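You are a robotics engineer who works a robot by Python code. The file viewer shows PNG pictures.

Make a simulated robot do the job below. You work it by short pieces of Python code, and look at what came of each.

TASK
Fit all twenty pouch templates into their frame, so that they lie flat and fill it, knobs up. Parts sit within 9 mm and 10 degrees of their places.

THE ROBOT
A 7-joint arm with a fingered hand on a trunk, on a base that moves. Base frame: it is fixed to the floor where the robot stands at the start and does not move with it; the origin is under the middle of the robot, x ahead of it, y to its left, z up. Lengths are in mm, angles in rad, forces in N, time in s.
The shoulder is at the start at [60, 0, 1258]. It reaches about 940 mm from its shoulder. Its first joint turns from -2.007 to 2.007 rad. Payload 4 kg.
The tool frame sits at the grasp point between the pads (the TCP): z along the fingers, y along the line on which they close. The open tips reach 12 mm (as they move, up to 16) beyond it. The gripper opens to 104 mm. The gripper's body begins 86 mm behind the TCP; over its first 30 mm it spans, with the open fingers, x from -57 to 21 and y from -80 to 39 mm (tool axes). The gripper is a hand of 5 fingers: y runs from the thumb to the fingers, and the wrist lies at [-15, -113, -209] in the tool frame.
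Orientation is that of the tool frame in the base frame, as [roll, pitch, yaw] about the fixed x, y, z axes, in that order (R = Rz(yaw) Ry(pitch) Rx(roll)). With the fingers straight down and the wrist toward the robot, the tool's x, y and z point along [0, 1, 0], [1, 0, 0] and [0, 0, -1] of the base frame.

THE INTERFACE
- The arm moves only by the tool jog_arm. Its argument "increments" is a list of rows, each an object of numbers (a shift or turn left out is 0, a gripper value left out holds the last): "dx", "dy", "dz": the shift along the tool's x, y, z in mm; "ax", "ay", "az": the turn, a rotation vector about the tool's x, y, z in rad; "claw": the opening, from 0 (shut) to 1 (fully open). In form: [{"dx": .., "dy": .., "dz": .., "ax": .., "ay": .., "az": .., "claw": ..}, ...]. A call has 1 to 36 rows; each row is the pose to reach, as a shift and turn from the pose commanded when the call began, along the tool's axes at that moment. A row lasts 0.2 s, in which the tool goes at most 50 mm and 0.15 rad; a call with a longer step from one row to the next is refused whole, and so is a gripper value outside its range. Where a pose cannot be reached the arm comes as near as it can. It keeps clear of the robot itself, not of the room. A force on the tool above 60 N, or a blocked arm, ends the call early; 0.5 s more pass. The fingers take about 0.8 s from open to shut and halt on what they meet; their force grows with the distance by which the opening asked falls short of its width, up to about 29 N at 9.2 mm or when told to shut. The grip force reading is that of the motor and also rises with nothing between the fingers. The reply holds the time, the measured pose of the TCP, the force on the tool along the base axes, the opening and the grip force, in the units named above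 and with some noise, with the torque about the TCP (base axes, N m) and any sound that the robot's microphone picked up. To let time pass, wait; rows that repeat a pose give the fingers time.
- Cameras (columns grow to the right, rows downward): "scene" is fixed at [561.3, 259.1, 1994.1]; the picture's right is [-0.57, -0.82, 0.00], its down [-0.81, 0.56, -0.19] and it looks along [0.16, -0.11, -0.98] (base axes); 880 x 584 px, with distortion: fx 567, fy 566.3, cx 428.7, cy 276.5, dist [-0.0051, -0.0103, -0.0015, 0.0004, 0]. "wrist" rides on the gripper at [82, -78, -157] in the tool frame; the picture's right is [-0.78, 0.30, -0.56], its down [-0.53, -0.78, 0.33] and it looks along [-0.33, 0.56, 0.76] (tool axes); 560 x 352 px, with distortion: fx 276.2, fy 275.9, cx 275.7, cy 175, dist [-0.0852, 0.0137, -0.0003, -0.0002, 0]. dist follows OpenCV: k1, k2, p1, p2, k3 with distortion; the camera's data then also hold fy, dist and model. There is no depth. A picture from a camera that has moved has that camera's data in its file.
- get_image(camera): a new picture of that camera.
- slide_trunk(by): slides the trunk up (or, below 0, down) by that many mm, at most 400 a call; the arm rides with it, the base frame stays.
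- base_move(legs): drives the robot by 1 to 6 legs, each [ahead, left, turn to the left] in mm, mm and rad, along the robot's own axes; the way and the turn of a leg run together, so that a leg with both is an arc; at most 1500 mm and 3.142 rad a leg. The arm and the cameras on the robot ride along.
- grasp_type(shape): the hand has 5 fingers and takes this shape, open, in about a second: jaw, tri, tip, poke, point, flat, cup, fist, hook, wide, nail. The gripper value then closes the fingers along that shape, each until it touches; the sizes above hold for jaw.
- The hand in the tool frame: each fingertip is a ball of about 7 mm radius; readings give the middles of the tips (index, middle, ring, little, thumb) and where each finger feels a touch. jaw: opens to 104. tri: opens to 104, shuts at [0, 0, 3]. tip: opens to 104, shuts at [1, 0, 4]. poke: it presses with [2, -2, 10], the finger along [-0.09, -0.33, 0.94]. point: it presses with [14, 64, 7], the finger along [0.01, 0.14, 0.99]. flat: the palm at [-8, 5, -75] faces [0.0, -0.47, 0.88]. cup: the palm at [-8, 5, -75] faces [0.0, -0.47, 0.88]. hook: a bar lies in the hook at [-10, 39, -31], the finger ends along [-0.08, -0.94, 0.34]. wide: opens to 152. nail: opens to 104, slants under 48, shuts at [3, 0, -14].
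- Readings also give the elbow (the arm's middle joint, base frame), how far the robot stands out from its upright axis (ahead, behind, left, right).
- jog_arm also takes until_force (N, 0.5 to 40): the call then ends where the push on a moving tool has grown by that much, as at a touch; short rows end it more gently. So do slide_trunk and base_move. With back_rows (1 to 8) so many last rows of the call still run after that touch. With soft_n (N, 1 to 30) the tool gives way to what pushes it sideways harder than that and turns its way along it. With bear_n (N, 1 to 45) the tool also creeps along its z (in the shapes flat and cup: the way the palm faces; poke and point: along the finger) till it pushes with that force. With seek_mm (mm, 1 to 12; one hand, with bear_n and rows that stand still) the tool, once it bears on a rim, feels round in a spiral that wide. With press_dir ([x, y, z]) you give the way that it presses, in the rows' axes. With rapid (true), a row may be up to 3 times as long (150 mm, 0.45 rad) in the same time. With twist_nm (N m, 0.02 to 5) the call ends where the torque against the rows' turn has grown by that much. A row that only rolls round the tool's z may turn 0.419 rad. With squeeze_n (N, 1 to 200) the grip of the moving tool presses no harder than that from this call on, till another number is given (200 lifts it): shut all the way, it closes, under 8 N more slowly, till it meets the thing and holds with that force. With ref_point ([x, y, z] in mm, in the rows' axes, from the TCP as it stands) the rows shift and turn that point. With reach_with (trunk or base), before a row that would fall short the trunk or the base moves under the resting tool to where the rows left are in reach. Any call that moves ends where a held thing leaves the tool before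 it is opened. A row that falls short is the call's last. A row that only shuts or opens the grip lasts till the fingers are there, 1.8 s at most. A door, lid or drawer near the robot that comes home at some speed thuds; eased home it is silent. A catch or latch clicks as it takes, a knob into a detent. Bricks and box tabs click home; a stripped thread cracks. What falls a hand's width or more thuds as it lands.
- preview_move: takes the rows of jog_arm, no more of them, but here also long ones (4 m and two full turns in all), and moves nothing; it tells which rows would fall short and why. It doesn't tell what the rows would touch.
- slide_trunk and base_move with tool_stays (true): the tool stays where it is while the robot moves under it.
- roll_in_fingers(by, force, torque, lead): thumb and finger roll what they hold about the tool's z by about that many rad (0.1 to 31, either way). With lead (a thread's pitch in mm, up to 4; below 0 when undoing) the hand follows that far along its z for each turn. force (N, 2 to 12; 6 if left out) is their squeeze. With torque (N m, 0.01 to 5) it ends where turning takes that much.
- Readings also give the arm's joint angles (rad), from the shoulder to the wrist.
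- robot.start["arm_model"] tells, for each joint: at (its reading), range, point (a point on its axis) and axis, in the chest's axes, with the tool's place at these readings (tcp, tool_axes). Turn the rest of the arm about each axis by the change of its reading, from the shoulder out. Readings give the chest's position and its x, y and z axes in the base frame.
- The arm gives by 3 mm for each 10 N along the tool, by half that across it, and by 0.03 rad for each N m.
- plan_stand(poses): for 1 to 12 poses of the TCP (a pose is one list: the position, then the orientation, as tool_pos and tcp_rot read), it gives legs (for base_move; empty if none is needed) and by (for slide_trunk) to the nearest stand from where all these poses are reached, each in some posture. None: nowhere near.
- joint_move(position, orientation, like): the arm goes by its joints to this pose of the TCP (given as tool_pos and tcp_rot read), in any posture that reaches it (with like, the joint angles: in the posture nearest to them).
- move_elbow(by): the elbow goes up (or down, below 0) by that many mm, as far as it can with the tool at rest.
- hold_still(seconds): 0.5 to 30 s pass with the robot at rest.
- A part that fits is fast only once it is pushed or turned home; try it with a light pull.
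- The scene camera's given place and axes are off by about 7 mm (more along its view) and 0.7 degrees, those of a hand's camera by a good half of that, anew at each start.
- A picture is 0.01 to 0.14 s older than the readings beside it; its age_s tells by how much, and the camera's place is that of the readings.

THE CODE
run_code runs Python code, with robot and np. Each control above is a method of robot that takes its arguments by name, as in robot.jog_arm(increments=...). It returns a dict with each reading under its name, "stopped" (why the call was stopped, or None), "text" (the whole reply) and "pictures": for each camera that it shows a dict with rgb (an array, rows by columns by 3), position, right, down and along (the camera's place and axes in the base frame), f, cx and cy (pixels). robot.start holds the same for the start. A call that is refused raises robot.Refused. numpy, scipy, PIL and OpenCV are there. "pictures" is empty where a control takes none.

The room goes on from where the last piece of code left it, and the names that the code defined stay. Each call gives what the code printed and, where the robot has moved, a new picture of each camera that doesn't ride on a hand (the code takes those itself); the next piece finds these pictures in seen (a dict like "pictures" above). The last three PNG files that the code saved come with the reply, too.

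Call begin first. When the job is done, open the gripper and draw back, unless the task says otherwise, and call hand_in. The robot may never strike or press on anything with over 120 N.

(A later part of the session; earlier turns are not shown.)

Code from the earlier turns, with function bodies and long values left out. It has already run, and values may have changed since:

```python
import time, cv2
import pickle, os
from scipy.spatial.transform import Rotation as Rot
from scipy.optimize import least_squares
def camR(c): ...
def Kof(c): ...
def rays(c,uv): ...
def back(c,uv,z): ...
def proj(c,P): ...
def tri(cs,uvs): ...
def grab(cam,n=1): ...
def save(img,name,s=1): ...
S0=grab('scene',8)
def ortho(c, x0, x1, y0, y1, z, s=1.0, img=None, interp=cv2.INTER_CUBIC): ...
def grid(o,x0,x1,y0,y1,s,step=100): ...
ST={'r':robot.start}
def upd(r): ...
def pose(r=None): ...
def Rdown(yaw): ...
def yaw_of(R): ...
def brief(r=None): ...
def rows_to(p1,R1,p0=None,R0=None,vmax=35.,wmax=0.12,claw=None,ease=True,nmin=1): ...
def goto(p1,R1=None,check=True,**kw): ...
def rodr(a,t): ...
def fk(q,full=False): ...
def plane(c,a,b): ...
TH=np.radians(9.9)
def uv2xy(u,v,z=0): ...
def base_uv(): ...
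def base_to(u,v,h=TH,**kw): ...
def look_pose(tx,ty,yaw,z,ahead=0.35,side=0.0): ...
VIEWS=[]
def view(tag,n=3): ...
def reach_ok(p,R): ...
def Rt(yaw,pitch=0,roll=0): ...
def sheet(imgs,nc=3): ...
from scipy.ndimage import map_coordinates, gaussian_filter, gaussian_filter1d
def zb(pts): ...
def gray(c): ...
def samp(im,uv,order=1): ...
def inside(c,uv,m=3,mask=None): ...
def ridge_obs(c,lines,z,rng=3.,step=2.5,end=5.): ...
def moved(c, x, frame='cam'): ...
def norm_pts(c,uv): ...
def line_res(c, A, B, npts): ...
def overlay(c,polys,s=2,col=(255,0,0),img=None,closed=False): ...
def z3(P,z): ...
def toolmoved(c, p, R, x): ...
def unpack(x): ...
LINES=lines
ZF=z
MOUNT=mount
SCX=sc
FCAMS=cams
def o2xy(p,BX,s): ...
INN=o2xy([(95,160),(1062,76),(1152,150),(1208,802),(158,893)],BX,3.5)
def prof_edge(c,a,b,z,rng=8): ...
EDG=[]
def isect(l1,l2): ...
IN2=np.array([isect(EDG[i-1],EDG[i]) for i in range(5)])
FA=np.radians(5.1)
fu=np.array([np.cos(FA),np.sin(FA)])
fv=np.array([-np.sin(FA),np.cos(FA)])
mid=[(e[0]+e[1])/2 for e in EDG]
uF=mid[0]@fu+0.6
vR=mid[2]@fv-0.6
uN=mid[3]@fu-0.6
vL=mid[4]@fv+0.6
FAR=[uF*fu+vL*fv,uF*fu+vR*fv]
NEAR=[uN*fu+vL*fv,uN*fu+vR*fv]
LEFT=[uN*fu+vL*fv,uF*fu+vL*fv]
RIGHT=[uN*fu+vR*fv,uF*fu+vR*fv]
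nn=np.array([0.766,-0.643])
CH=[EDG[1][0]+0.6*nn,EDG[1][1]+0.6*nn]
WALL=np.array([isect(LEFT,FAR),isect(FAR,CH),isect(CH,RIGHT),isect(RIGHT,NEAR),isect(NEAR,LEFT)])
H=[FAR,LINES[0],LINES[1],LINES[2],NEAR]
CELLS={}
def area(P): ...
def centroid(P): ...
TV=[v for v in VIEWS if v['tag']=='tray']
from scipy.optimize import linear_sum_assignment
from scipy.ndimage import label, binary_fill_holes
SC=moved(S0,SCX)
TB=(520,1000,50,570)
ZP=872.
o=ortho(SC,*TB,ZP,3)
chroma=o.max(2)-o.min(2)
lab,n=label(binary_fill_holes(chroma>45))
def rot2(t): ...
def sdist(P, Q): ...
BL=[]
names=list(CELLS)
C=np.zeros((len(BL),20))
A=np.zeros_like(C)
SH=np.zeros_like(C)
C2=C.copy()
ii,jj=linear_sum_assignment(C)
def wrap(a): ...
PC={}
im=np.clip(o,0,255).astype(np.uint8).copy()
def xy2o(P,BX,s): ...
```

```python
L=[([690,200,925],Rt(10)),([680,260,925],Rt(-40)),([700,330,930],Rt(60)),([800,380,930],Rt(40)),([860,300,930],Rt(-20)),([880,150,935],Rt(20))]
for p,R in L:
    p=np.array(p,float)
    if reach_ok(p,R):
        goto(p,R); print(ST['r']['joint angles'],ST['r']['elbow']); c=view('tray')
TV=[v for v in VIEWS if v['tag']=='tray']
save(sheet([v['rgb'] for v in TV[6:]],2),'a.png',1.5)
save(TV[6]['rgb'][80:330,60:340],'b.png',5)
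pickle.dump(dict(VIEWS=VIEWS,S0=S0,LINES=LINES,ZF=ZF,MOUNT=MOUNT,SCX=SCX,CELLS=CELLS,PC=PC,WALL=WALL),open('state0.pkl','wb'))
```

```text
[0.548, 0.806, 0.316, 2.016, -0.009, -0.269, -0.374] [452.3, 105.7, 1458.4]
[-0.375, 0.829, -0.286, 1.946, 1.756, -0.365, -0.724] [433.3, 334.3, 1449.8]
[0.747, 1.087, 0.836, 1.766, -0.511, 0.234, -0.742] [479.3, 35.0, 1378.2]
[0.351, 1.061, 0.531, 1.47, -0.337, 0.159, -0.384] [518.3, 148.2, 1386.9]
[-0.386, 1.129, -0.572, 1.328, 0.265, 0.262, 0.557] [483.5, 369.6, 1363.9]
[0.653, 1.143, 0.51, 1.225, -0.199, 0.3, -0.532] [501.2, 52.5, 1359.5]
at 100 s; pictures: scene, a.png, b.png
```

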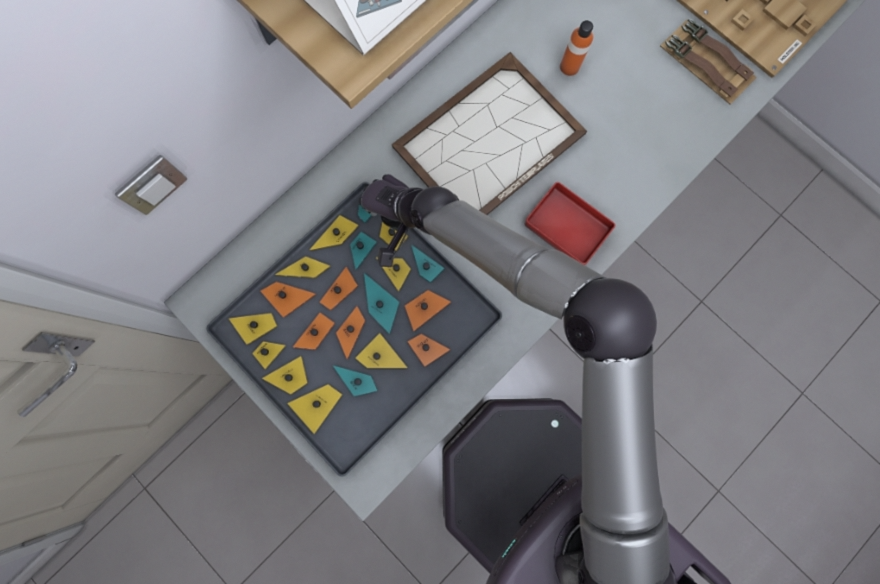

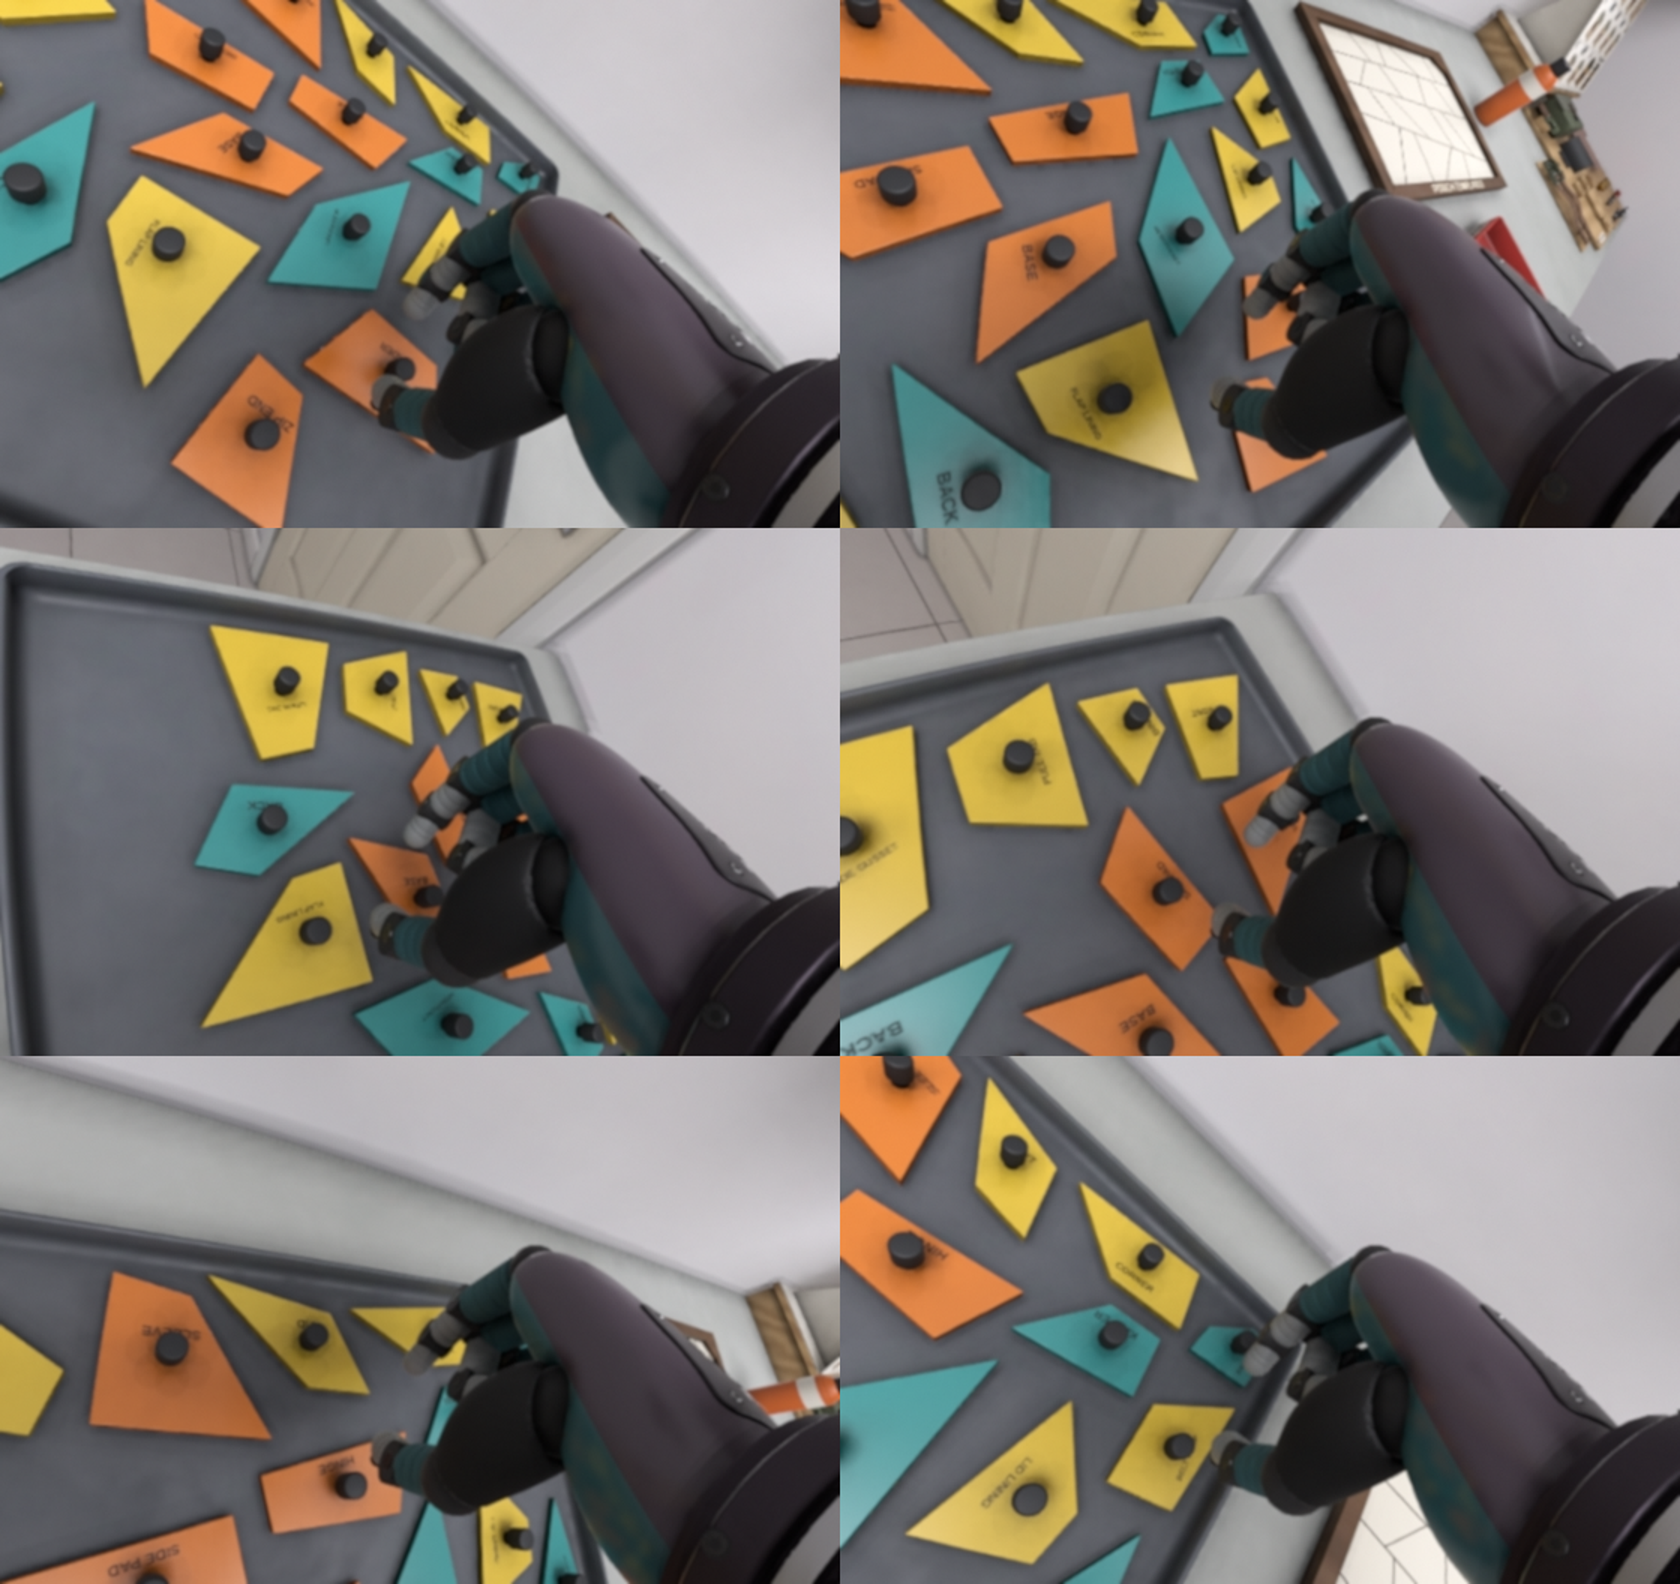

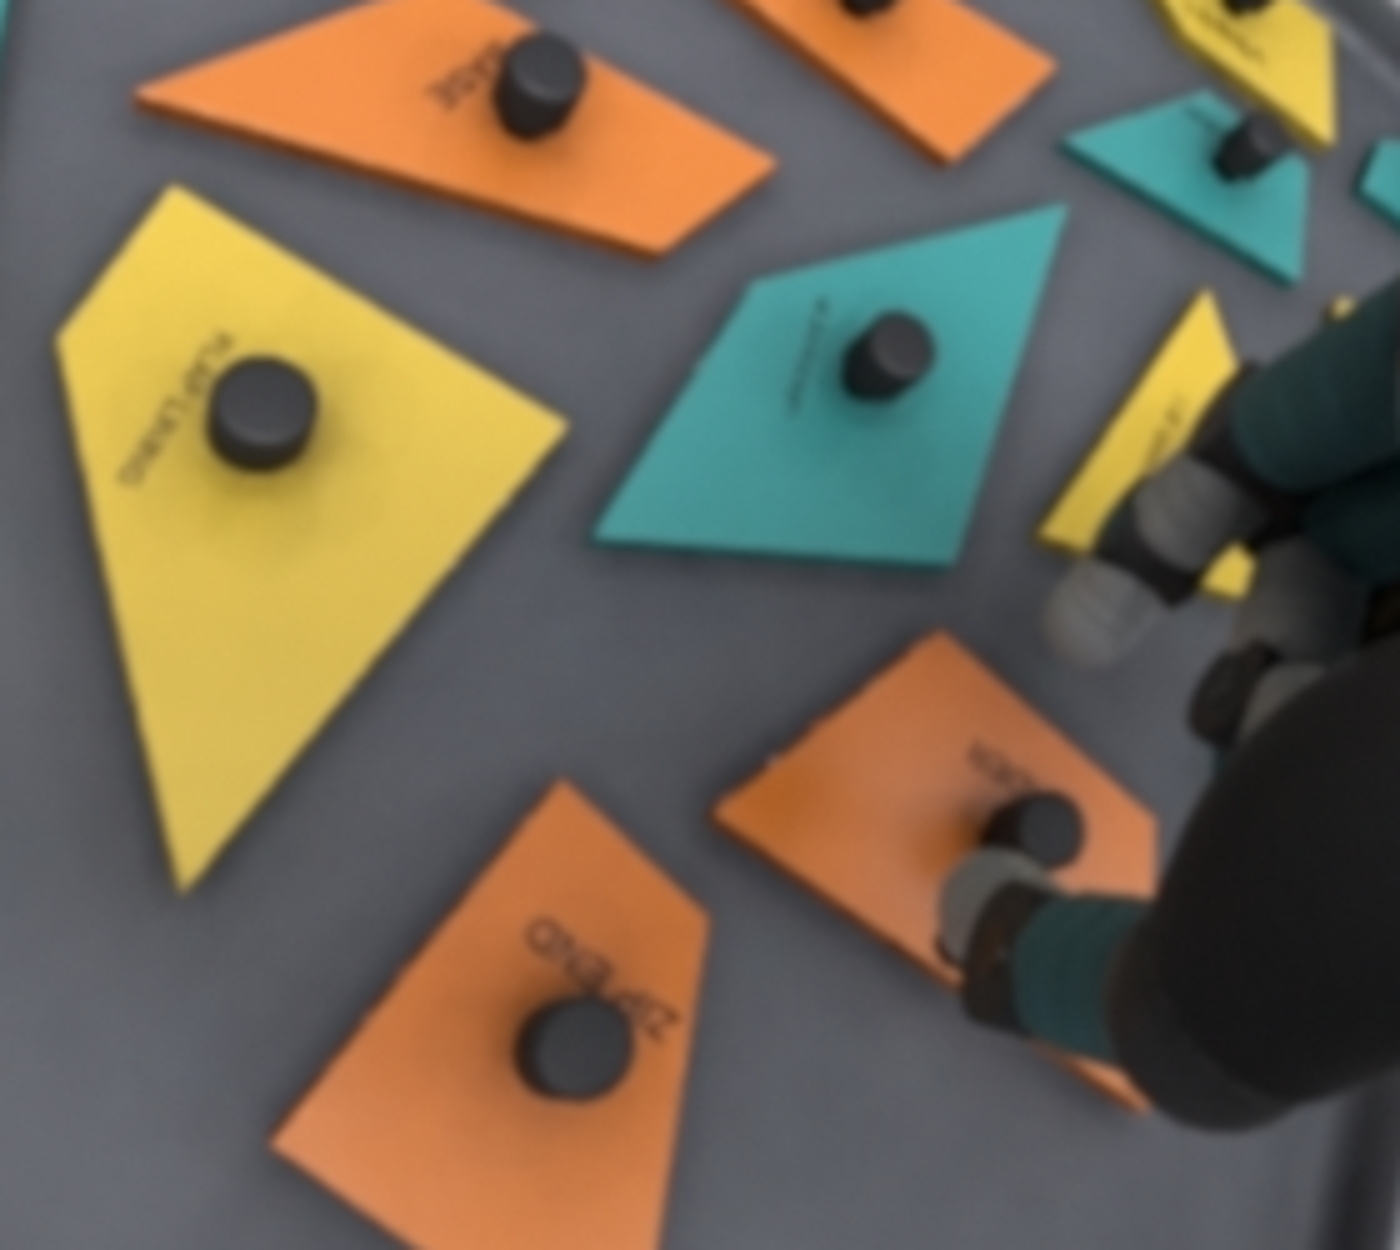

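```python
def offset(P,d):
    e=np.roll(P,-1,0)-P; n=np.c_[e[:,1],-e[:,0]]/np.linalg.norm(e,axis=1)[:,None]
    d=np.broadcast_to(d,(len(P),)); c=(P*n).sum(1)+d
    return np.array([np.linalg.solve(np.array([n[i-1],n[i]]),[c[i-1],c[i]]) for i in range(len(P))])
SHP={k:P-centroid(P) for k,P in CELLS.items()}; CEN={k:centroid(P) for k,P in CELLS.items()}
LUM=np.array([.299,.587,.114],np.float32)
def lum(c):
    if 'Y' not in c: c['Y']=(c['rgb']@LUM).astype(np.float32)
    return c['Y']
def sampc(c,uv): return np.stack([samp(c['rgb'][...,i],uv) for i in range(3)],-1)
def hue_ok(col,ref):
    a=col-col.mean(-1,keepdims=True); b=ref-ref.mean(); na=np.linalg.norm(a,axis=-1)
    return ((a@b)/(na*np.linalg.norm(b)+1e-9)>0.955)&(na>0.3*np.linalg.norm(b))
def edge_obs(c,P3,col,rng=2.,step=2.,end=3.,mask=None,avoid=None):
    # falling luminance edges round the ccw polygon P3 (3D)
    Y=lum(c); out=[]; s=np.arange(-rng-3,rng+3.01,0.25); cen=P3.mean(0)
    q=(P3-c['position'])@camR(c)
    if (q[:,2]<20).any() or (np.hypot(q[:,0],q[:,1])>1.7*q[:,2]).any(): return np.zeros((0,5))
    for i in range(len(P3)):
        a,b=P3[i],P3[(i+1)%len(P3)]; Ln=np.linalg.norm(b-a); t=np.arange(end,Ln-end,step)/Ln
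        if len(t)==0: continue
        P=a+(b-a)*t[:,None]; uv=proj(c,P); d=proj(c,P+(b-a)/Ln)-uv; d/=np.linalg.norm(d,axis=1)[:,None]; n=np.c_[-d[:,1],d[:,0]]
        if ((proj(c,P+(cen-P)*0.01)-uv)*n).sum()>0: n=-n
        G=uv[:,None]+n[:,None]*s[None,:,None]
        pr=sum(samp(Y,G+d[:,None]*k) for k in(-.8,0,.8))/3
        g=-gaussian_filter1d(pr,2.,axis=1,order=1,mode='nearest')*4
        k=g[:,12:-12].argmax(1)+12; ar=np.arange(len(t))
        y0,y1,y2=g[ar,k-1],g[ar,k],g[ar,k+1]; den=np.minimum(y0-2*y1+y2,-1e-6)
        off=s[k]+0.25*np.clip(0.5*(y0-y2)/den,-1,1); Q=uv+n*off[:,None]
        ok=(k>12)&(k<len(s)-13)&(y1>5)&inside(c,Q,4,mask)&inside(c,Q+3*n,1,mask)&hue_ok(sampc(c,Q-2.5*n),col)
        if avoid is not None: ok&=avoid(Q)
        out+= [(i,*Q[j],off[j],y1[j]) for j in ar[ok]]
    return np.array(out).reshape(-1,5)
def knob_avoid(c,KP,r=11):
    uv=proj(c,KP); rad=r*c['f']/np.linalg.norm(KP-c['position'],axis=1)*1.1+2
    return lambda Q:(np.linalg.norm(Q[:,None]-uv[None],axis=2)>rad).all(1)
PC['A5']['pos']=np.array([940.5,157.5])
nT=len(TV)
def unp(x):
    pp=x[:60].reshape(20,3); sh=x[60]; z=x[61]; sc=x[62:68]; pv=x[68:].reshape(nT,6)
    cams=[toolmoved(moved(v,MOUNT),*v['tcp'],pv[i]) for i,v in enumerate(TV)]+[moved(S0,sc)]
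    polys=[z3(offset(SHP[k],-sh)@rot2(pp[j,2]*1e-2).T+pp[j,:2],z) for j,k in enumerate(names)]
    return pp,sh,z,sc,pv,cams,polys
x=np.r_[np.array([[*PC[k]['pos'],PC[k]['ang']*100] for k in names]).ravel(),0.8,872,SCX,np.zeros(6*nT)]
for v in TV+[S0]: lum(v)
def soft(r,k): return np.sign(r)*np.sqrt(2*k*k*(np.sqrt(1+(r/k)**2)-1))
t0=time.time()
for it,rng in enumerate([5,3,1.5]):
    pp,sh,z,sc,pv,cams,polys=unp(x); nv=np.cumsum([0]+[len(P) for P in polys]); OB=[]
    for c in cams:
        av=knob_avoid(c,z3(pp[:,:2],z+12)); o=[]
        for j,k in enumerate(names):
            e=edge_obs(c,polys[j],PC[k]['col'],rng if c['f']<400 else 1.5,step=3,end=4 if c['f']<400 else 7,avoid=av)
            o.append(np.c_[nv[j]+e[:,0],nv[j]+(e[:,0]+1)%len(polys[j]),e[:,1:],np.full(len(e),j)])
        o=np.concatenate(o); OB.append((o[:,0].astype(int),o[:,1].astype(int),norm_pts(c,o[:,2:4]),o))
    def res(x,raw=False):
        pp,sh,z,sc,pv,cams,polys=unp(x); V=np.concatenate(polys)
        r=[line_res(c,V[o[0]],V[o[1]],o[2]) for c,o in zip(cams,OB)]
        if raw: return r
        r[-1]=r[-1]*0.3
        return np.r_[soft(np.concatenate(r)/0.5,1.),(sc-SCX)/3,(pv/[.5,.5,.5,1.2,1.2,1.2]).ravel()]
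    s=least_squares(res,x,method='lm',max_nfev=2500); x=s.x; pp,sh,z,sc,pv,cams,polys=unp(x)
    print(it,[len(o[0]) for o in OB],[round(float(np.std(r)),2) for r in res(x,True)],'shrink',sh,'z',z,sc,time.time()-t0)
print(pv); TCAMS=cams; ZT=z
for j,k in enumerate(names): PC[k]['pos']=pp[j,:2].copy(); PC[k]['ang']=pp[j,2]/100
```

```text
0 [642, 671, 837, 887, 1116, 1205, 764, 762, 492, 433, 331, 461, 1216] [0.23, 0.21, 0.17, 0.21, 0.19, 0.19, 0.24, 0.26, 0.16, 0.22, 0.37, 0.19, 0.13] shrink 0.528652454799704 z 870.6781144386522 [ 1.39  4.51 -1.78  6.21 -4.6   4.15] 10.494112491607666
1 [638, 677, 848, 908, 1130, 1229, 771, 769, 500, 437, 345, 461, 1224] [0.23, 0.22, 0.17, 0.21, 0.19, 0.19, 0.24, 0.26, 0.16, 0.22, 0.37, 0.19, 0.13] shrink 0.5285527550405487 z 870.691793081764 [ 1.37  4.51 -1.75  6.21 -4.58  4.16] 18.19987154006958
2 [638, 677, 848, 908, 1130, 1229, 771, 769, 500, 436, 345, 460, 1224] [0.23, 0.22, 0.17, 0.21, 0.19, 0.19, 0.24, 0.26, 0.16, 0.22, 0.37, 0.17, 0.13] shrink 0.5302090146017144 z 870.7105079984624 [ 1.36  4.51 -1.7   6.21 -4.58  4.15] 23.99834680557251
[[-0.57 -0.21 -0.55 -0.89  2.42  0.59]
 [ 0.44 -0.08  0.07 -0.15  0.25  0.6 ]
 [-0.36  0.99 -0.45  0.62  0.21 -1.  ]
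 [ 1.27  0.14  0.28 -0.45  0.   -0.27]
 [-0.14  0.15  0.73  1.73  1.07  1.1 ]
 [ 0.32  0.46  0.76  1.33  0.    0.77]
 [ 0.26  0.07  0.6   0.51  0.57  0.19]
 [-0.65  1.07 -0.3  -0.19 -0.2   1.18]
 [-0.22  0.36 -0.33 -0.85 -0.53  0.69]
 [-0.63 -1.35 -1.24 -1.13  0.86  0.35]
 [ 0.67 -0.51  0.9  -0.72  0.78 -2.34]
 [-0.38 -1.1  -0.51 -1.48  0.83 -0.2 ]]
at 100 s; pictures: none, as the robot has not moved
```

```python
# per-edge offsets in mm (positive: larger than the model)
V=np.concatenate(polys); EO={}; rows=[]
for c,ob in zip(cams[:-1],OB[:-1]):
    o=ob[3]; P=back(c,o[:,2:4],ZT)[:,:2]; a=V[ob[0],:2]; b=V[ob[1],:2]; d=b-a; n=np.c_[d[:,1],-d[:,0]]/np.linalg.norm(d,axis=1)[:,None]
    off=((P-a)*n).sum(1); sl=((c['position'][:2]-P)*n).sum(1)/(c['position'][2]-ZT); dist=np.linalg.norm(z3(P,ZT)-c['position'],axis=1)
    rows.append(np.c_[ob[0],off,sl,dist,o[:,6]])
rows=np.concatenate(rows)
for j,k in enumerate(names):
    print(k,[round(float(np.median(rows[(rows[:,0]==e)&(rows[:,3]<350),1])),2) for e in range(nv[j],nv[j+1])],PC[k]['pos'],round(np.degrees(PC[k]['ang']),1))
for lo,hi in [(-3,-1),(-1,-.6),(-.6,-.3),(-.3,0),(0,.15),(.15,.3),(.3,.6),(.6,1),(1,3)]:
    m=(rows[:,2]>lo)&(rows[:,2]<hi)
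    print(lo,hi,[(round(float(np.median(rows[m&(rows[:,3]>a)&(rows[:,3]<b),1])),2)) for a,b in [(0,270),(270,340),(340,420),(420,900)]])
crops=[]
for vi,k in [(6,'D3'),(6,'C4'),(6,'C3'),(6,'A1'),(7,'C3'),(7,'D5'),(8,'D1'),(9,'B4'),(11,'D5'),(11,'A4'),(7,'D4'),(11,'B2')]:
    c=cams[vi]; uv=proj(c,np.r_[PC[k]['pos'],ZT+7]).round().astype(int)
    crops.append(cv2.resize(cv2.getRectSubPix(c['rgb'],(44,44),tuple(map(float,uv))),None,fx=8,fy=8,interpolation=cv2.INTER_CUBIC))
save(255*(np.clip(sheet(crops,4),0,255)/255)**0.6,'a.png')
```

```text
A1 [-0.1, -0.39, -0.1, -0.35] [782.28 386.79] -165.1
A2 [-0.05, -0.23, -0.06, -0.36] [802.99 485.29] -169.1
A3 [0.06, -0.94, 0.09, -0.28] [767.6  126.37] 105.3
A4 [-0.06, -0.09, 0.01, -0.12] [930.17 240.45] 11.1
numpy/_core/fromnumeric.py:3860: RuntimeWarning: Mean of empty slice.
  return _methods._mean(a, axis=axis, dtype=dtype,
A5 [nan, -0.42, -0.17, -0.29, -0.79] [940.55 157.71] 90.7
B1 [-0.1, 0.06, -0.14, 0.25] [874.15 214.9 ] -163.5
B2 [0.15, 0.22, 0.23, 0.13] [796.48 184.24] -90.8
B3 [0.07, 0.1, 0.09, 0.13] [697.83 179.48] 179.5
B4 [0.11, 0.27, 0.08, 0.13] [739.6  475.16] 175.5
B5 [-0.32, -0.06, -0.52, 0.11] [628.19 222.44] 174.3
C1 [0.09, 0.15, -0.02, 0.16] [864.75 144.88] 104.4
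C2 [0.14, 0.07, 0.17, 0.33] [904.71 332.99] -176.5
C3 [-0.05, -0.01, -0.09, 0.01] [755.95 247.01] -74.3
C4 [0.01, 0.04, -0.03, 0.02] [744.84 326.75] -94.5
C5 [-0.19, -0.06, -0.21, 0.12] [876.46 395.99] -178.0
D1 [-0.06, 0.02, -0.07, 0.06] [661.79 462.63] 105.1
D2 [0.14, 0.1, 0.19, 0.21] [864.31 480.2 ] -92.7
D3 [0.06, 0.12, 0.14, 0.11] [671.65 305.75] -79.1
D4 [-0.26, -0.09, -0.08, -0.04] [655.65 371.69] -94.1
D5 [-0.47, 0.11, -0.2, 0.09] [827.63 299.2 ] -165.3
-3 -1 [nan, 0.44, 0.34, 0.49]
-1 -0.6 [0.14, 0.09, 0.24, 0.21]
-0.6 -0.3 [0.02, 0.03, 0.07, 0.1]
-0.3 0 [-0.05, -0.03, 0.06, 0.16]
0 0.15 [-0.03, -0.04, 0.02, 0.12]
0.15 0.3 [-0.05, -0.08, 0.01, 0.1]
0.3 0.6 [-0.0, 0.05, 0.03, 0.13]
0.6 1 [0.13, 0.22, 0.17, 0.31]
1 3 [nan, 0.27, 0.32, 0.32]
at 100 s; pictures: a.png
```

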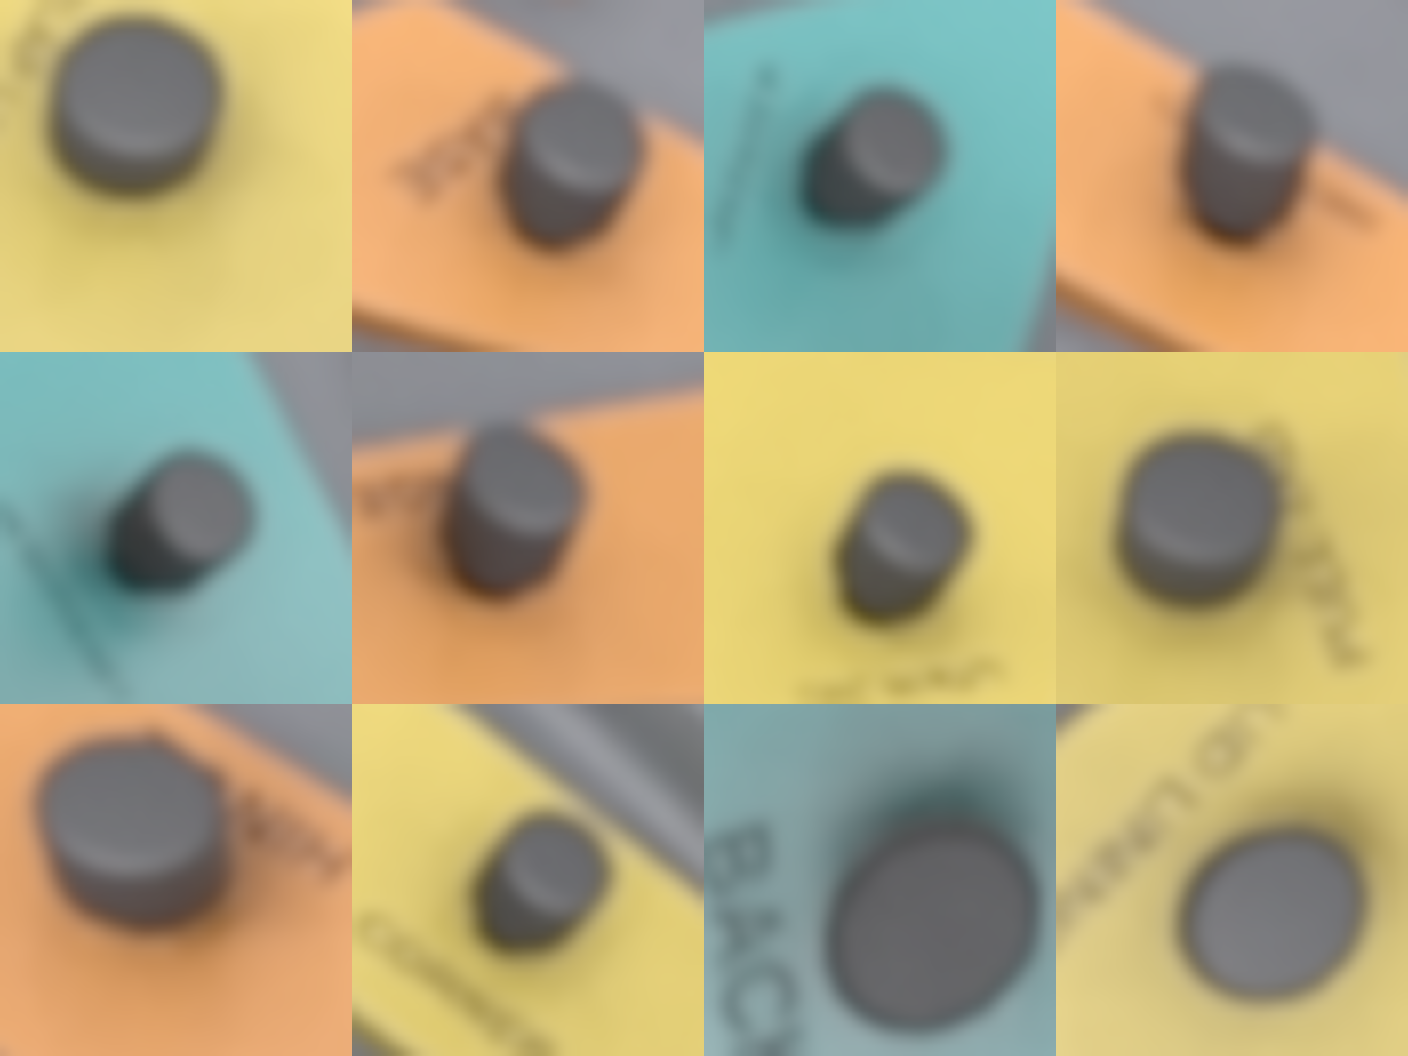

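```python
# blur bias: offset = -extra + b * (mm per pixel across the edge)
rows=[]
for c,ob in zip(cams[:-1],OB[:-1]):
    o=ob[3]; P=back(c,o[:,2:4],ZT)[:,:2]; a=V[ob[0],:2]; b=V[ob[1],:2]; d=b-a; d/=np.linalg.norm(d,axis=1)[:,None]; n=np.c_[d[:,1],-d[:,0]]
    off=((P-a)*n).sum(1); sl=((c['position'][:2]-P)*n).sum(1)/(c['position'][2]-ZT)
    u0=proj(c,z3(P,ZT)); ud=proj(c,z3(P+d,ZT))-u0; un=proj(c,z3(P+n,ZT))-u0; ud/=np.linalg.norm(ud,axis=1)[:,None]
    mpp=1/np.abs(ud[:,0]*un[:,1]-ud[:,1]*un[:,0]); rows.append(np.c_[ob[0],off,sl,mpp,o[:,6]])
rows=np.concatenate(rows)
wall_edge=np.concatenate([[abs(sdist(WALL,((CELLS[k][i]+CELLS[k][(i+1)%len(CELLS[k])])/2)[None])[0])<0.01 for i in range(len(CELLS[k]))] for k in names])
for cn,sel in [('yellow',lambda c:c[1]>140 and c[0]>140),('orange',lambda c:c[1]<140 and c[0]>140),('teal',lambda c:c[0]<100)]:
    m=np.isin(rows[:,4],[j for j,k in enumerate(names) if sel(PC[k]['col'])]); R_=rows[m]
    A_=np.c_[np.ones(len(R_)),R_[:,3],wall_edge[R_[:,0].astype(int)],R_[:,2]]
    print(cn,least_squares(lambda p:A_@p-R_[:,1],np.zeros(4),loss='soft_l1',f_scale=0.2).x)
AN=np.linspace(0,2*np.pi,48,endpoint=False); CIRC=np.c_[np.cos(AN),np.sin(AN)]
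def knob_support(c,xy,r,z0,z1,dirs):
    uv=proj(c,np.r_[z3(xy+r*CIRC,z0),z3(xy+r*CIRC,z1)]); sp=dirs@uv.T
    return sp.max(1),uv[sp.argmax(1)]
def knob_obs(c,xy,r,z0,z1,col,rng=2.5,mask=None):
    dirs=CIRC[::2]; sp,uv=knob_support(c,xy,r,z0,z1,dirs); s=np.arange(-rng-2,rng+2.01,.25)
    G=uv[:,None]+dirs[:,None]*s[None,:,None]; g=gaussian_filter1d(samp(lum(c),G),2,axis=1,order=1,mode='nearest')*4
    k=g[:,8:-8].argmax(1)+8; ar=np.arange(len(dirs)); y0,y1,y2=g[ar,k-1],g[ar,k],g[ar,k+1]
    off=s[k]+0.25*np.clip(0.5*(y0-y2)/np.minimum(y0-2*y1+y2,-1e-6),-1,1); Q=uv+dirs*off[:,None]
    ok=(k>8)&(k<len(s)-9)&(y1>6)&inside(c,Q,4,mask)&hue_ok(sampc(c,Q+3*dirs),col)
    return dirs[ok],(Q*dirs).sum(1)[ok]
def incenter(P):
    from scipy.optimize import linprog
    e=np.roll(P,-1,0)-P; n=np.c_[e[:,1],-e[:,0]]/np.linalg.norm(e,axis=1)[:,None]
    return linprog([0,0,-1],A_ub=np.c_[n,np.ones(len(P))],b_ub=(P*n).sum(1),bounds=[(None,None)]*3).x
KX=np.zeros((20,2))
for j,k in enumerate(names):
    k0=PC[k]['knob0']
    KX[j]=PC[k]['pos'] if np.isnan(k0).any() or np.linalg.norm(k0-PC[k]['pos'])>10 else k0+(S0['position'][:2]-k0)*7/1120+[0,.8]
xk=np.r_[KX.ravel(),6.8,13]
for rng in [4,2.5,1.5]:
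    KO=[]
    for c in cams[:-1]:
        for j,k in enumerate(names):
            q=(np.r_[xk[2*j:2*j+2],ZT]-c['position'])@camR(c)
            if q[2]>50 and np.linalg.norm(q)<400 and np.hypot(q[0],q[1])<1.3*q[2]:
                d,sv=knob_obs(c,xk[2*j:2*j+2],xk[40],ZT,ZT+xk[41],PC[k]['col'],rng)
                if len(d)>6: KO.append((c,j,d,sv))
    f=lambda x:soft(np.concatenate([knob_support(c,x[2*j:2*j+2],x[40],ZT,ZT+x[41],d)[0]-sv for c,j,d,sv in KO]),0.3)
    s=least_squares(f,xk,method='lm'); xk=s.x; print(len(KO),xk[40:],np.std(s.fun))
for j,k in enumerate(names):
    PC[k]['knob']=rot2(-PC[k]['ang'])@(xk[2*j:2*j+2]-PC[k]['pos']); print(k,PC[k]['knob'],sum(o[1]==j for o in KO),incenter(SHP[k]),-sdist(SHP[k],PC[k]['knob'][None]))
```

```text
yellow [-0.16  0.26  0.    0.01]
orange [-0.3   0.23 -0.48  0.01]
teal [-0.16  0.11  0.    0.01]
98 [ 5.83 17.06] 0.6030520054432954
97 [ 5.71 17.25] 0.5410144415367304
94 [ 5.66 16.94] 0.44059127405331
A1 [-0.63  0.76] 6 [  2.15 -14.12  20.16] [18.32]
A2 [-3.86 -1.64] 4 [-1.98 -3.06 20.8 ] [19.01]
A3 [3.11 0.89] 3 [ 3.32  8.95 21.35] [16.97]
A4 [ 0.32 -1.6 ] 5 [ -0.84 -16.53  22.48] [19.99]
A5 [ 1.53 -3.64] 2 [-2.09 -0.21 19.08] [14.09]
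B1 [-4.06  1.81] 5 [-2.6   0.85 20.83] [19.37]
B2 [4.6  0.94] 6 [ 3.93 -3.02 22.9 ] [21.48]
B3 [-3.6  0.4] 3 [ -1.8  -11.32  25.57] [23.69]
B4 [ 2.57 -0.15] 3 [ 3.64  1.55 27.61] [26.54]
B5 [-3.89 -0.3 ] 4 [ 2.94 -0.53 23.82] [20.02]
C1 [ 0.47 -0.07] 3 [ 1.66 -2.72 21.58] [20.09]
C2 [0.67 2.04] 6 [-0.32  4.25 20.56] [18.34]
C3 [-2.06  0.17] 8 [-1.71 -7.85 28.78] [24.54]
C4 [2.54 3.22] 7 [-8.09 -2.52 20.72] [19.13]
C5 [-6.16 -2.39] 4 [ 2.65 -2.17 28.57] [23.59]
D1 [-4.87 -0.71] 3 [ 6.37 -0.8  30.96] [26.26]
D2 [ 3.39 -0.07] 3 [-6.59 -0.45 25.15] [20.57]
D3 [-5.55  2.94] 7 [-0.05  4.03 27.75] [23.05]
D4 [ 1.71 -2.1 ] 4 [ 1.24 -6.24 21.79] [18.58]
D5 [-0.93 -2.69] 8 [ 1.11 16.38 20.52] [16.79]
at 100 s; pictures: none, as the robot has not moved
```

```python
crops=[]
for vi,k in [(6,'D3'),(6,'C4'),(6,'C3'),(6,'A1'),(7,'C3'),(7,'D5'),(8,'D1'),(9,'B4'),(11,'D5'),(11,'A4'),(7,'D4'),(11,'B2')]:
    c=cams[vi]; j=names.index(k); xy=xk[2*j:2*j+2]
    im=overlay(c,[z3(xy+xk[40]*CIRC[::2],ZT),z3(xy+xk[40]*CIRC[::2],ZT+xk[41])],8,closed=True)
    uv=(proj(c,np.r_[xy,ZT+7])+0.5)*8
    crops.append(cv2.getRectSubPix(im,(352,352),tuple(map(float,uv.round()))))
save(255*(np.clip(sheet(crops,4),0,255)/255)**0.6,'a.png')
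for j,k in enumerate(names):
    r_=[knob_support(c,xk[2*j:2*j+2],xk[40],ZT,ZT+xk[41],d)[0]-sv for c,jj,d,sv in KO if jj==j]
    print(k,[(len(r),round(float(np.sqrt(np.mean(r**2))),2)) for r in r_])
```

```text
A1 [(16, 0.78), (17, 0.48), (8, 0.66), (21, 0.53), (23, 0.57), (7, 0.75)]
A2 [(23, 0.56), (15, 0.61), (14, 0.81), (20, 0.5)]
A3 [(19, 0.95), (24, 0.48), (20, 0.9)]
A4 [(19, 0.41), (9, 0.75), (8, 0.4), (8, 0.5), (20, 0.45)]
A5 [(16, 0.39), (8, 0.4)]
B1 [(23, 0.43), (14, 0.86), (10, 0.8), (9, 0.95), (22, 0.5)]
B2 [(21, 0.67), (22, 0.67), (21, 0.59), (24, 0.56), (7, 0.64), (10, 0.59)]
B3 [(12, 0.68), (24, 0.45), (14, 0.68)]
B4 [(24, 0.51), (21, 0.59), (22, 0.61)]
B5 [(24, 0.51), (18, 0.89), (24, 0.38), (19, 0.98)]
C1 [(24, 0.47), (12, 0.68), (24, 0.58)]
C2 [(23, 0.58), (24, 0.54), (10, 0.97), (9, 0.73), (20, 0.79), (20, 0.58)]
C3 [(17, 0.79), (19, 0.75), (12, 0.6), (24, 0.67), (21, 0.6), (24, 0.51), (17, 0.76), (24, 0.62)]
C4 [(15, 0.74), (24, 0.38), (15, 0.75), (24, 0.37), (16, 0.73), (21, 0.51), (16, 0.51)]
C5 [(24, 0.37), (9, 0.54), (18, 0.97), (10, 0.72)]
D1 [(24, 0.49), (24, 0.61), (9, 0.36)]
D2 [(24, 0.46), (13, 0.65), (24, 0.54)]
D3 [(24, 0.59), (20, 0.74), (23, 0.63), (20, 0.83), (23, 0.71), (16, 0.95), (24, 0.57)]
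D4 [(20, 0.61), (15, 0.78), (20, 0.52), (22, 0.65)]
D5 [(17, 0.89), (23, 0.56), (16, 0.59), (8, 0.74), (14, 0.59), (12, 0.67), (15, 0.78), (15, 0.83)]
at 100 s; pictures: a.png
```

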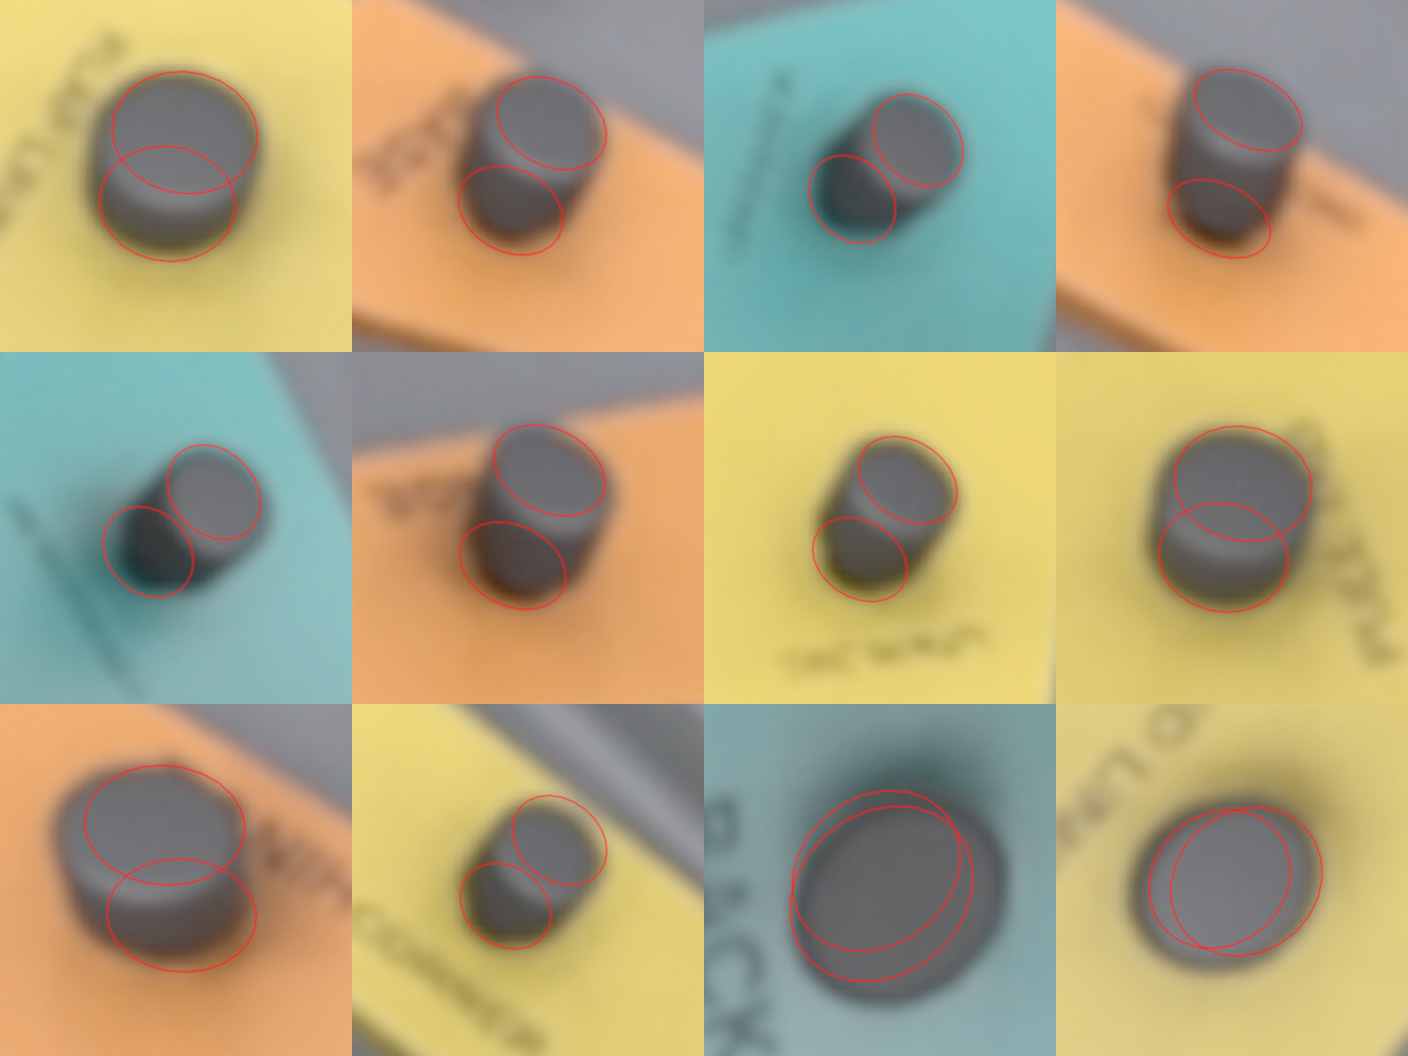

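```python
def knob_support2(c,xy,p,z,dirs):
    r,z0,z1,rs=p
    uv=proj(c,np.r_[z3(xy+r*CIRC,z+z0),z3(xy+r*CIRC,z+z1),z3(xy+rs*CIRC,z)]); sp=dirs@uv.T
    return sp.max(1)
xk=np.r_[xk[:40],6.6,4,14,4.5]
for rng in [4,3,2,1.5]:
    KO=[]
    for c in cams[:-1]:
        for j,k in enumerate(names):
            q=(np.r_[xk[2*j:2*j+2],ZT]-c['position'])@camR(c)
            if q[2]>50 and np.linalg.norm(q)<420 and np.hypot(q[0],q[1])<1.3*q[2]:
                d,sv=knob_obs(c,xk[2*j:2*j+2],xk[40],ZT+xk[41],ZT+xk[42],PC[k]['col'],rng)
                if len(d)>6: KO.append((c,j,d,sv))
    f=lambda x:np.r_[soft(np.concatenate([knob_support2(c,x[2*j:2*j+2],x[40:44],ZT,d)-sv-x[44] for c,j,d,sv in KO]),0.2),0.3*(x[43]-4)]
    s=least_squares(f,np.r_[xk[:44],0.2],method='lm'); xk=s.x; print(len(KO),xk[40:],np.std(s.fun))
for j,k in enumerate(names):
    PC[k]['knob']=rot2(-PC[k]['ang'])@(xk[2*j:2*j+2]-PC[k]['pos']); print(k,PC[k]['knob'],sum(o[1]==j for o in KO),end=' | ')
crops=[]
for vi,k in [(6,'D3'),(6,'C4'),(6,'C3'),(6,'A1'),(7,'C3'),(7,'D5'),(8,'D1'),(9,'B4'),(11,'D5'),(11,'A4'),(7,'D4'),(11,'B2')]:
    c=cams[vi]; j=names.index(k); xy=xk[2*j:2*j+2]
    im=overlay(c,[z3(xy+xk[40]*CIRC[::2],ZT+xk[41]),z3(xy+xk[40]*CIRC[::2],ZT+xk[42])],8,closed=True)
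    uv=(proj(c,np.r_[xy,ZT+7])+0.5)*8
    crops.append(cv2.getRectSubPix(im,(352,352),tuple(map(float,uv.round()))))
save(255*(np.clip(sheet(crops,4),0,255)/255)**0.6,'a.png')
```

```text
112 [ 7.1   6.32 16.77  4.12  0.49] 0.24333876332171017
111 [ 7.12  6.34 16.81  3.99  0.49] 0.22828197785037807
111 [ 7.13  6.3  16.83  3.94  0.5 ] 0.22108088618940488
111 [ 7.13  6.27 16.84  3.87  0.51] 0.22066120539296835
A1 [0.74 0.69] 7 | A2 [-2.45 -0.61] 4 | A3 [3.4  2.13] 3 | A4 [-1.81 -1.75] 5 | A5 [ 1.68 -1.61] 4 | B1 [-2.59  1.41] 7 | B2 [ 4.02 -0.01] 7 | B3 [-2.28  0.43] 4 | B4 [3.38 0.91] 3 | B5 [-3.37 -1.16] 4 | C1 [1.33 1.14] 5 | C2 [2.   2.41] 6 | C3 [-2.59 -1.04] 9 | C4 [2.52 1.91] 8 | C5 [-4.9  -1.74] 6 | D1 [-5.81  0.25] 3 | D2 [ 4.41 -1.37] 4 | D3 [-5.5   1.96] 7 | D4 [ 2.85 -2.88] 5 | D5 [ 0.38 -3.12] 10 |
at 100 s; pictures: a.png
```

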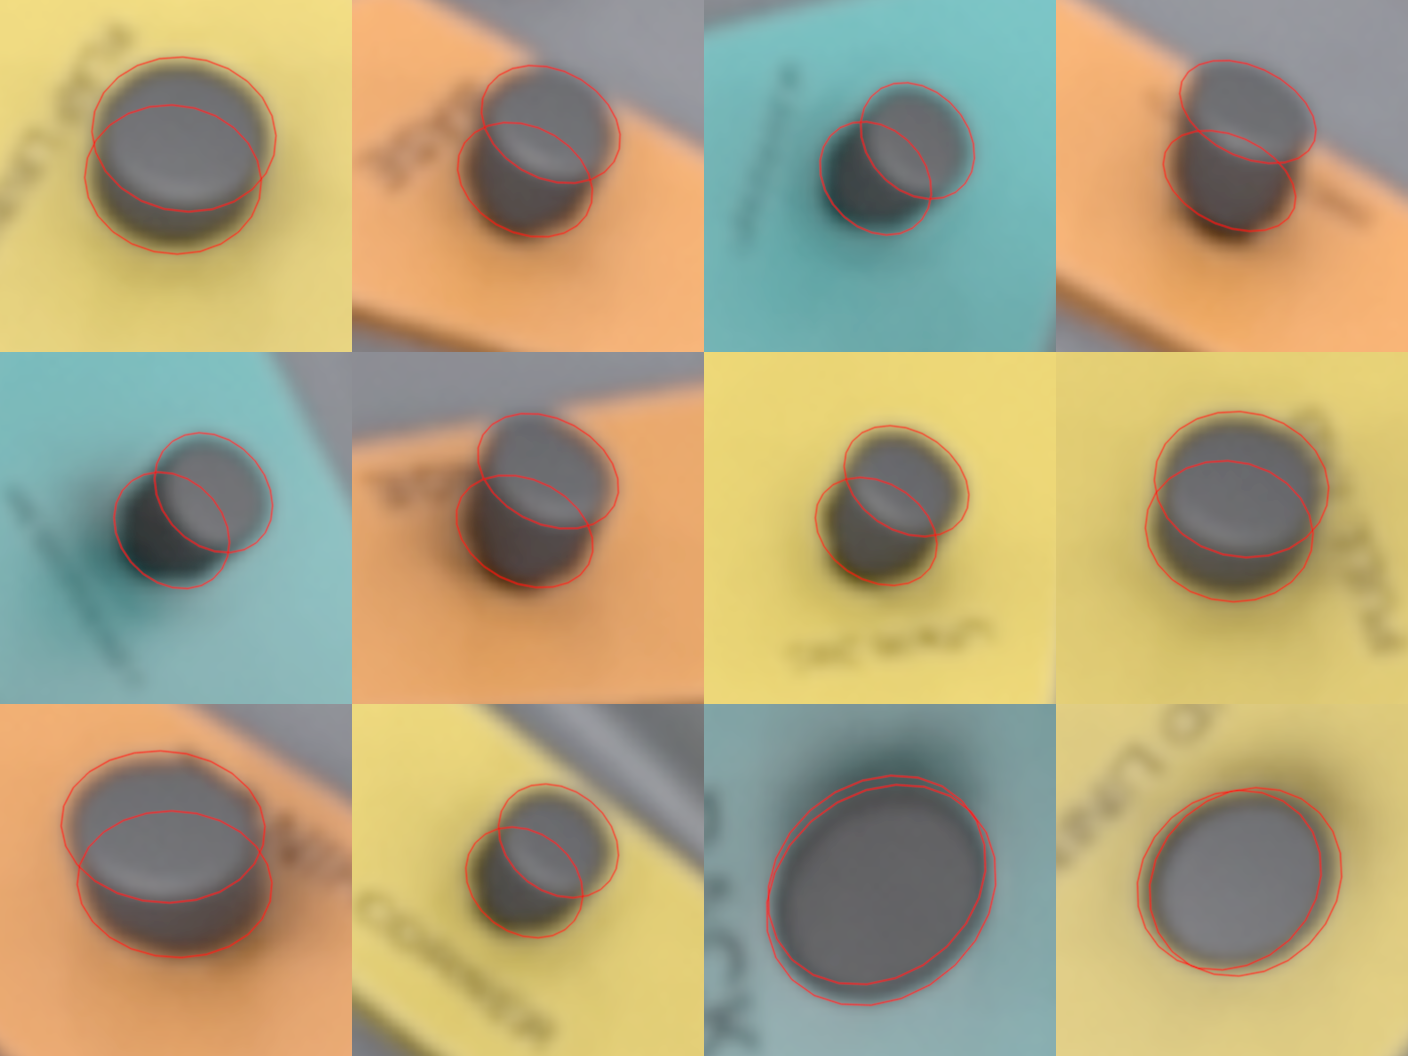

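```python
def T_(R,p): T=np.eye(4); T[:3,:3]=R; T[:3,3]=p; return T
def inv(T): return T_(T[:3,:3].T,-T[:3,:3].T@T[:3,3])
def app(T,P): return np.asarray(P)@T[:3,:3].T+T[:3,3]
def orth(R): U,_,Vt=np.linalg.svd(R); return U@Vt
def camT(c): return T_(orth(camR(c)),c['position'])
def setT(c,T):
    o=dict(c); o['position']=T[:3,3].copy(); o['right'],o['down'],o['along']=T[:3,:3].T; return o
Ts=[inv(T_(v['tcp'][1],v['tcp'][0]))@camT(moved(v,MOUNT)) for v in VIEWS]
TC=T_(orth(np.mean([T[:3,:3] for T in Ts],0)),np.mean([T[:3,3] for T in Ts],0)); print(TC,np.std([T[:3,3] for T in Ts],0))
def toolT(c): return camT(c)@inv(TC)
def dT(x,p=np.zeros(3)):
    R=Rot.from_rotvec(np.asarray(x[3:6])*1e-3).as_matrix(); return T_(R,p+np.asarray(x[:3])-R@p)
def flatT(pos,ang,z): return T_(Rot.from_euler('z',ang).as_matrix(),np.r_[pos,z])
def ang_of(T): return np.arctan2(T[1,0]-T[0,1],T[0,0]+T[1,1])
SHR=0.75; EB=0.22   # shrink in mm, blur bias in px
def iswall(k): return np.array([abs(sdist(WALL,((CELLS[k][i]+CELLS[k][(i+1)%len(CELLS[k])])/2)[None])[0])<0.01 for i in range(len(CELLS[k]))])
POLY={k:offset(SHP[k],-SHR-0.45*iswall(k)) for k in names}
for k in names: PC[k]['T']=flatT(PC[k]['pos'],PC[k]['ang'],ZT); PC[k]['where']='tray'
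goto([800,300,980],Rt(10))
upd(robot.grasp_type(shape='tri'))
r=upd(robot.jog_arm(increments=[{'claw':0.25}]*3)); print(r['fingertips'],r['width'])
goto([560,-50,1000],Rt(0))
c=grab('wrist',2); CO=c
r=upd(robot.jog_arm(increments=[{'claw':0.11}]*3)); print(r['fingertips'],r['width'])
c2=grab('wrist',2)
r=upd(robot.jog_arm(increments=[{'claw':0.25}]*3))
def g10(im,s,x0,y0):
    im=cv2.resize(np.clip(255*(np.clip(im,0,255)/255)**0.7,0,255).astype(np.uint8),None,fx=s,fy=s,interpolation=cv2.INTER_CUBIC)
    for x in range(0,im.shape[1]//s,20): cv2.line(im,(x*s,0),(x*s,im.shape[0]),(0,255,0),1); cv2.putText(im,str(x+x0),(x*s+2,12),0,0.4,(255,0,0),1)
    for y in range(0,im.shape[0]//s,20): cv2.line(im,(0,y*s),(im.shape[1],y*s),(0,255,0),1); cv2.putText(im,str(y+y0),(2,y*s-2),0,0.4,(255,0,0),1)
    return im
save(sheet([g10(c['rgb'][100:352,220:420],4,220,100),g10(c2['rgb'][100:352,220:420],4,220,100)],2),'a.png')
```

```text
[[  -0.77   -0.54   -0.33   81.16]
 [   0.29   -0.77    0.56  -75.96]
 [  -0.56    0.34    0.76 -159.03]
 [   0.      0.      0.      1.  ]] [0.81 0.81 0.77]
[[9.2, 19.7, 3.9], [-9.8, 19.7, 3.5], [-25.0, -7.2, -54.9], [-36.0, -7.8, -62.2], [0.3, -20.6, 3.3]] 24.5
[[9.8, 11.8, 3.4], [-9.4, 12.1, 3.8], [-25.7, -6.2, -55.9], [-36.0, -7.8, -62.2], [-0.2, -12.2, 3.0]] 11.0
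at 113 s; pictures: scene, a.png
```

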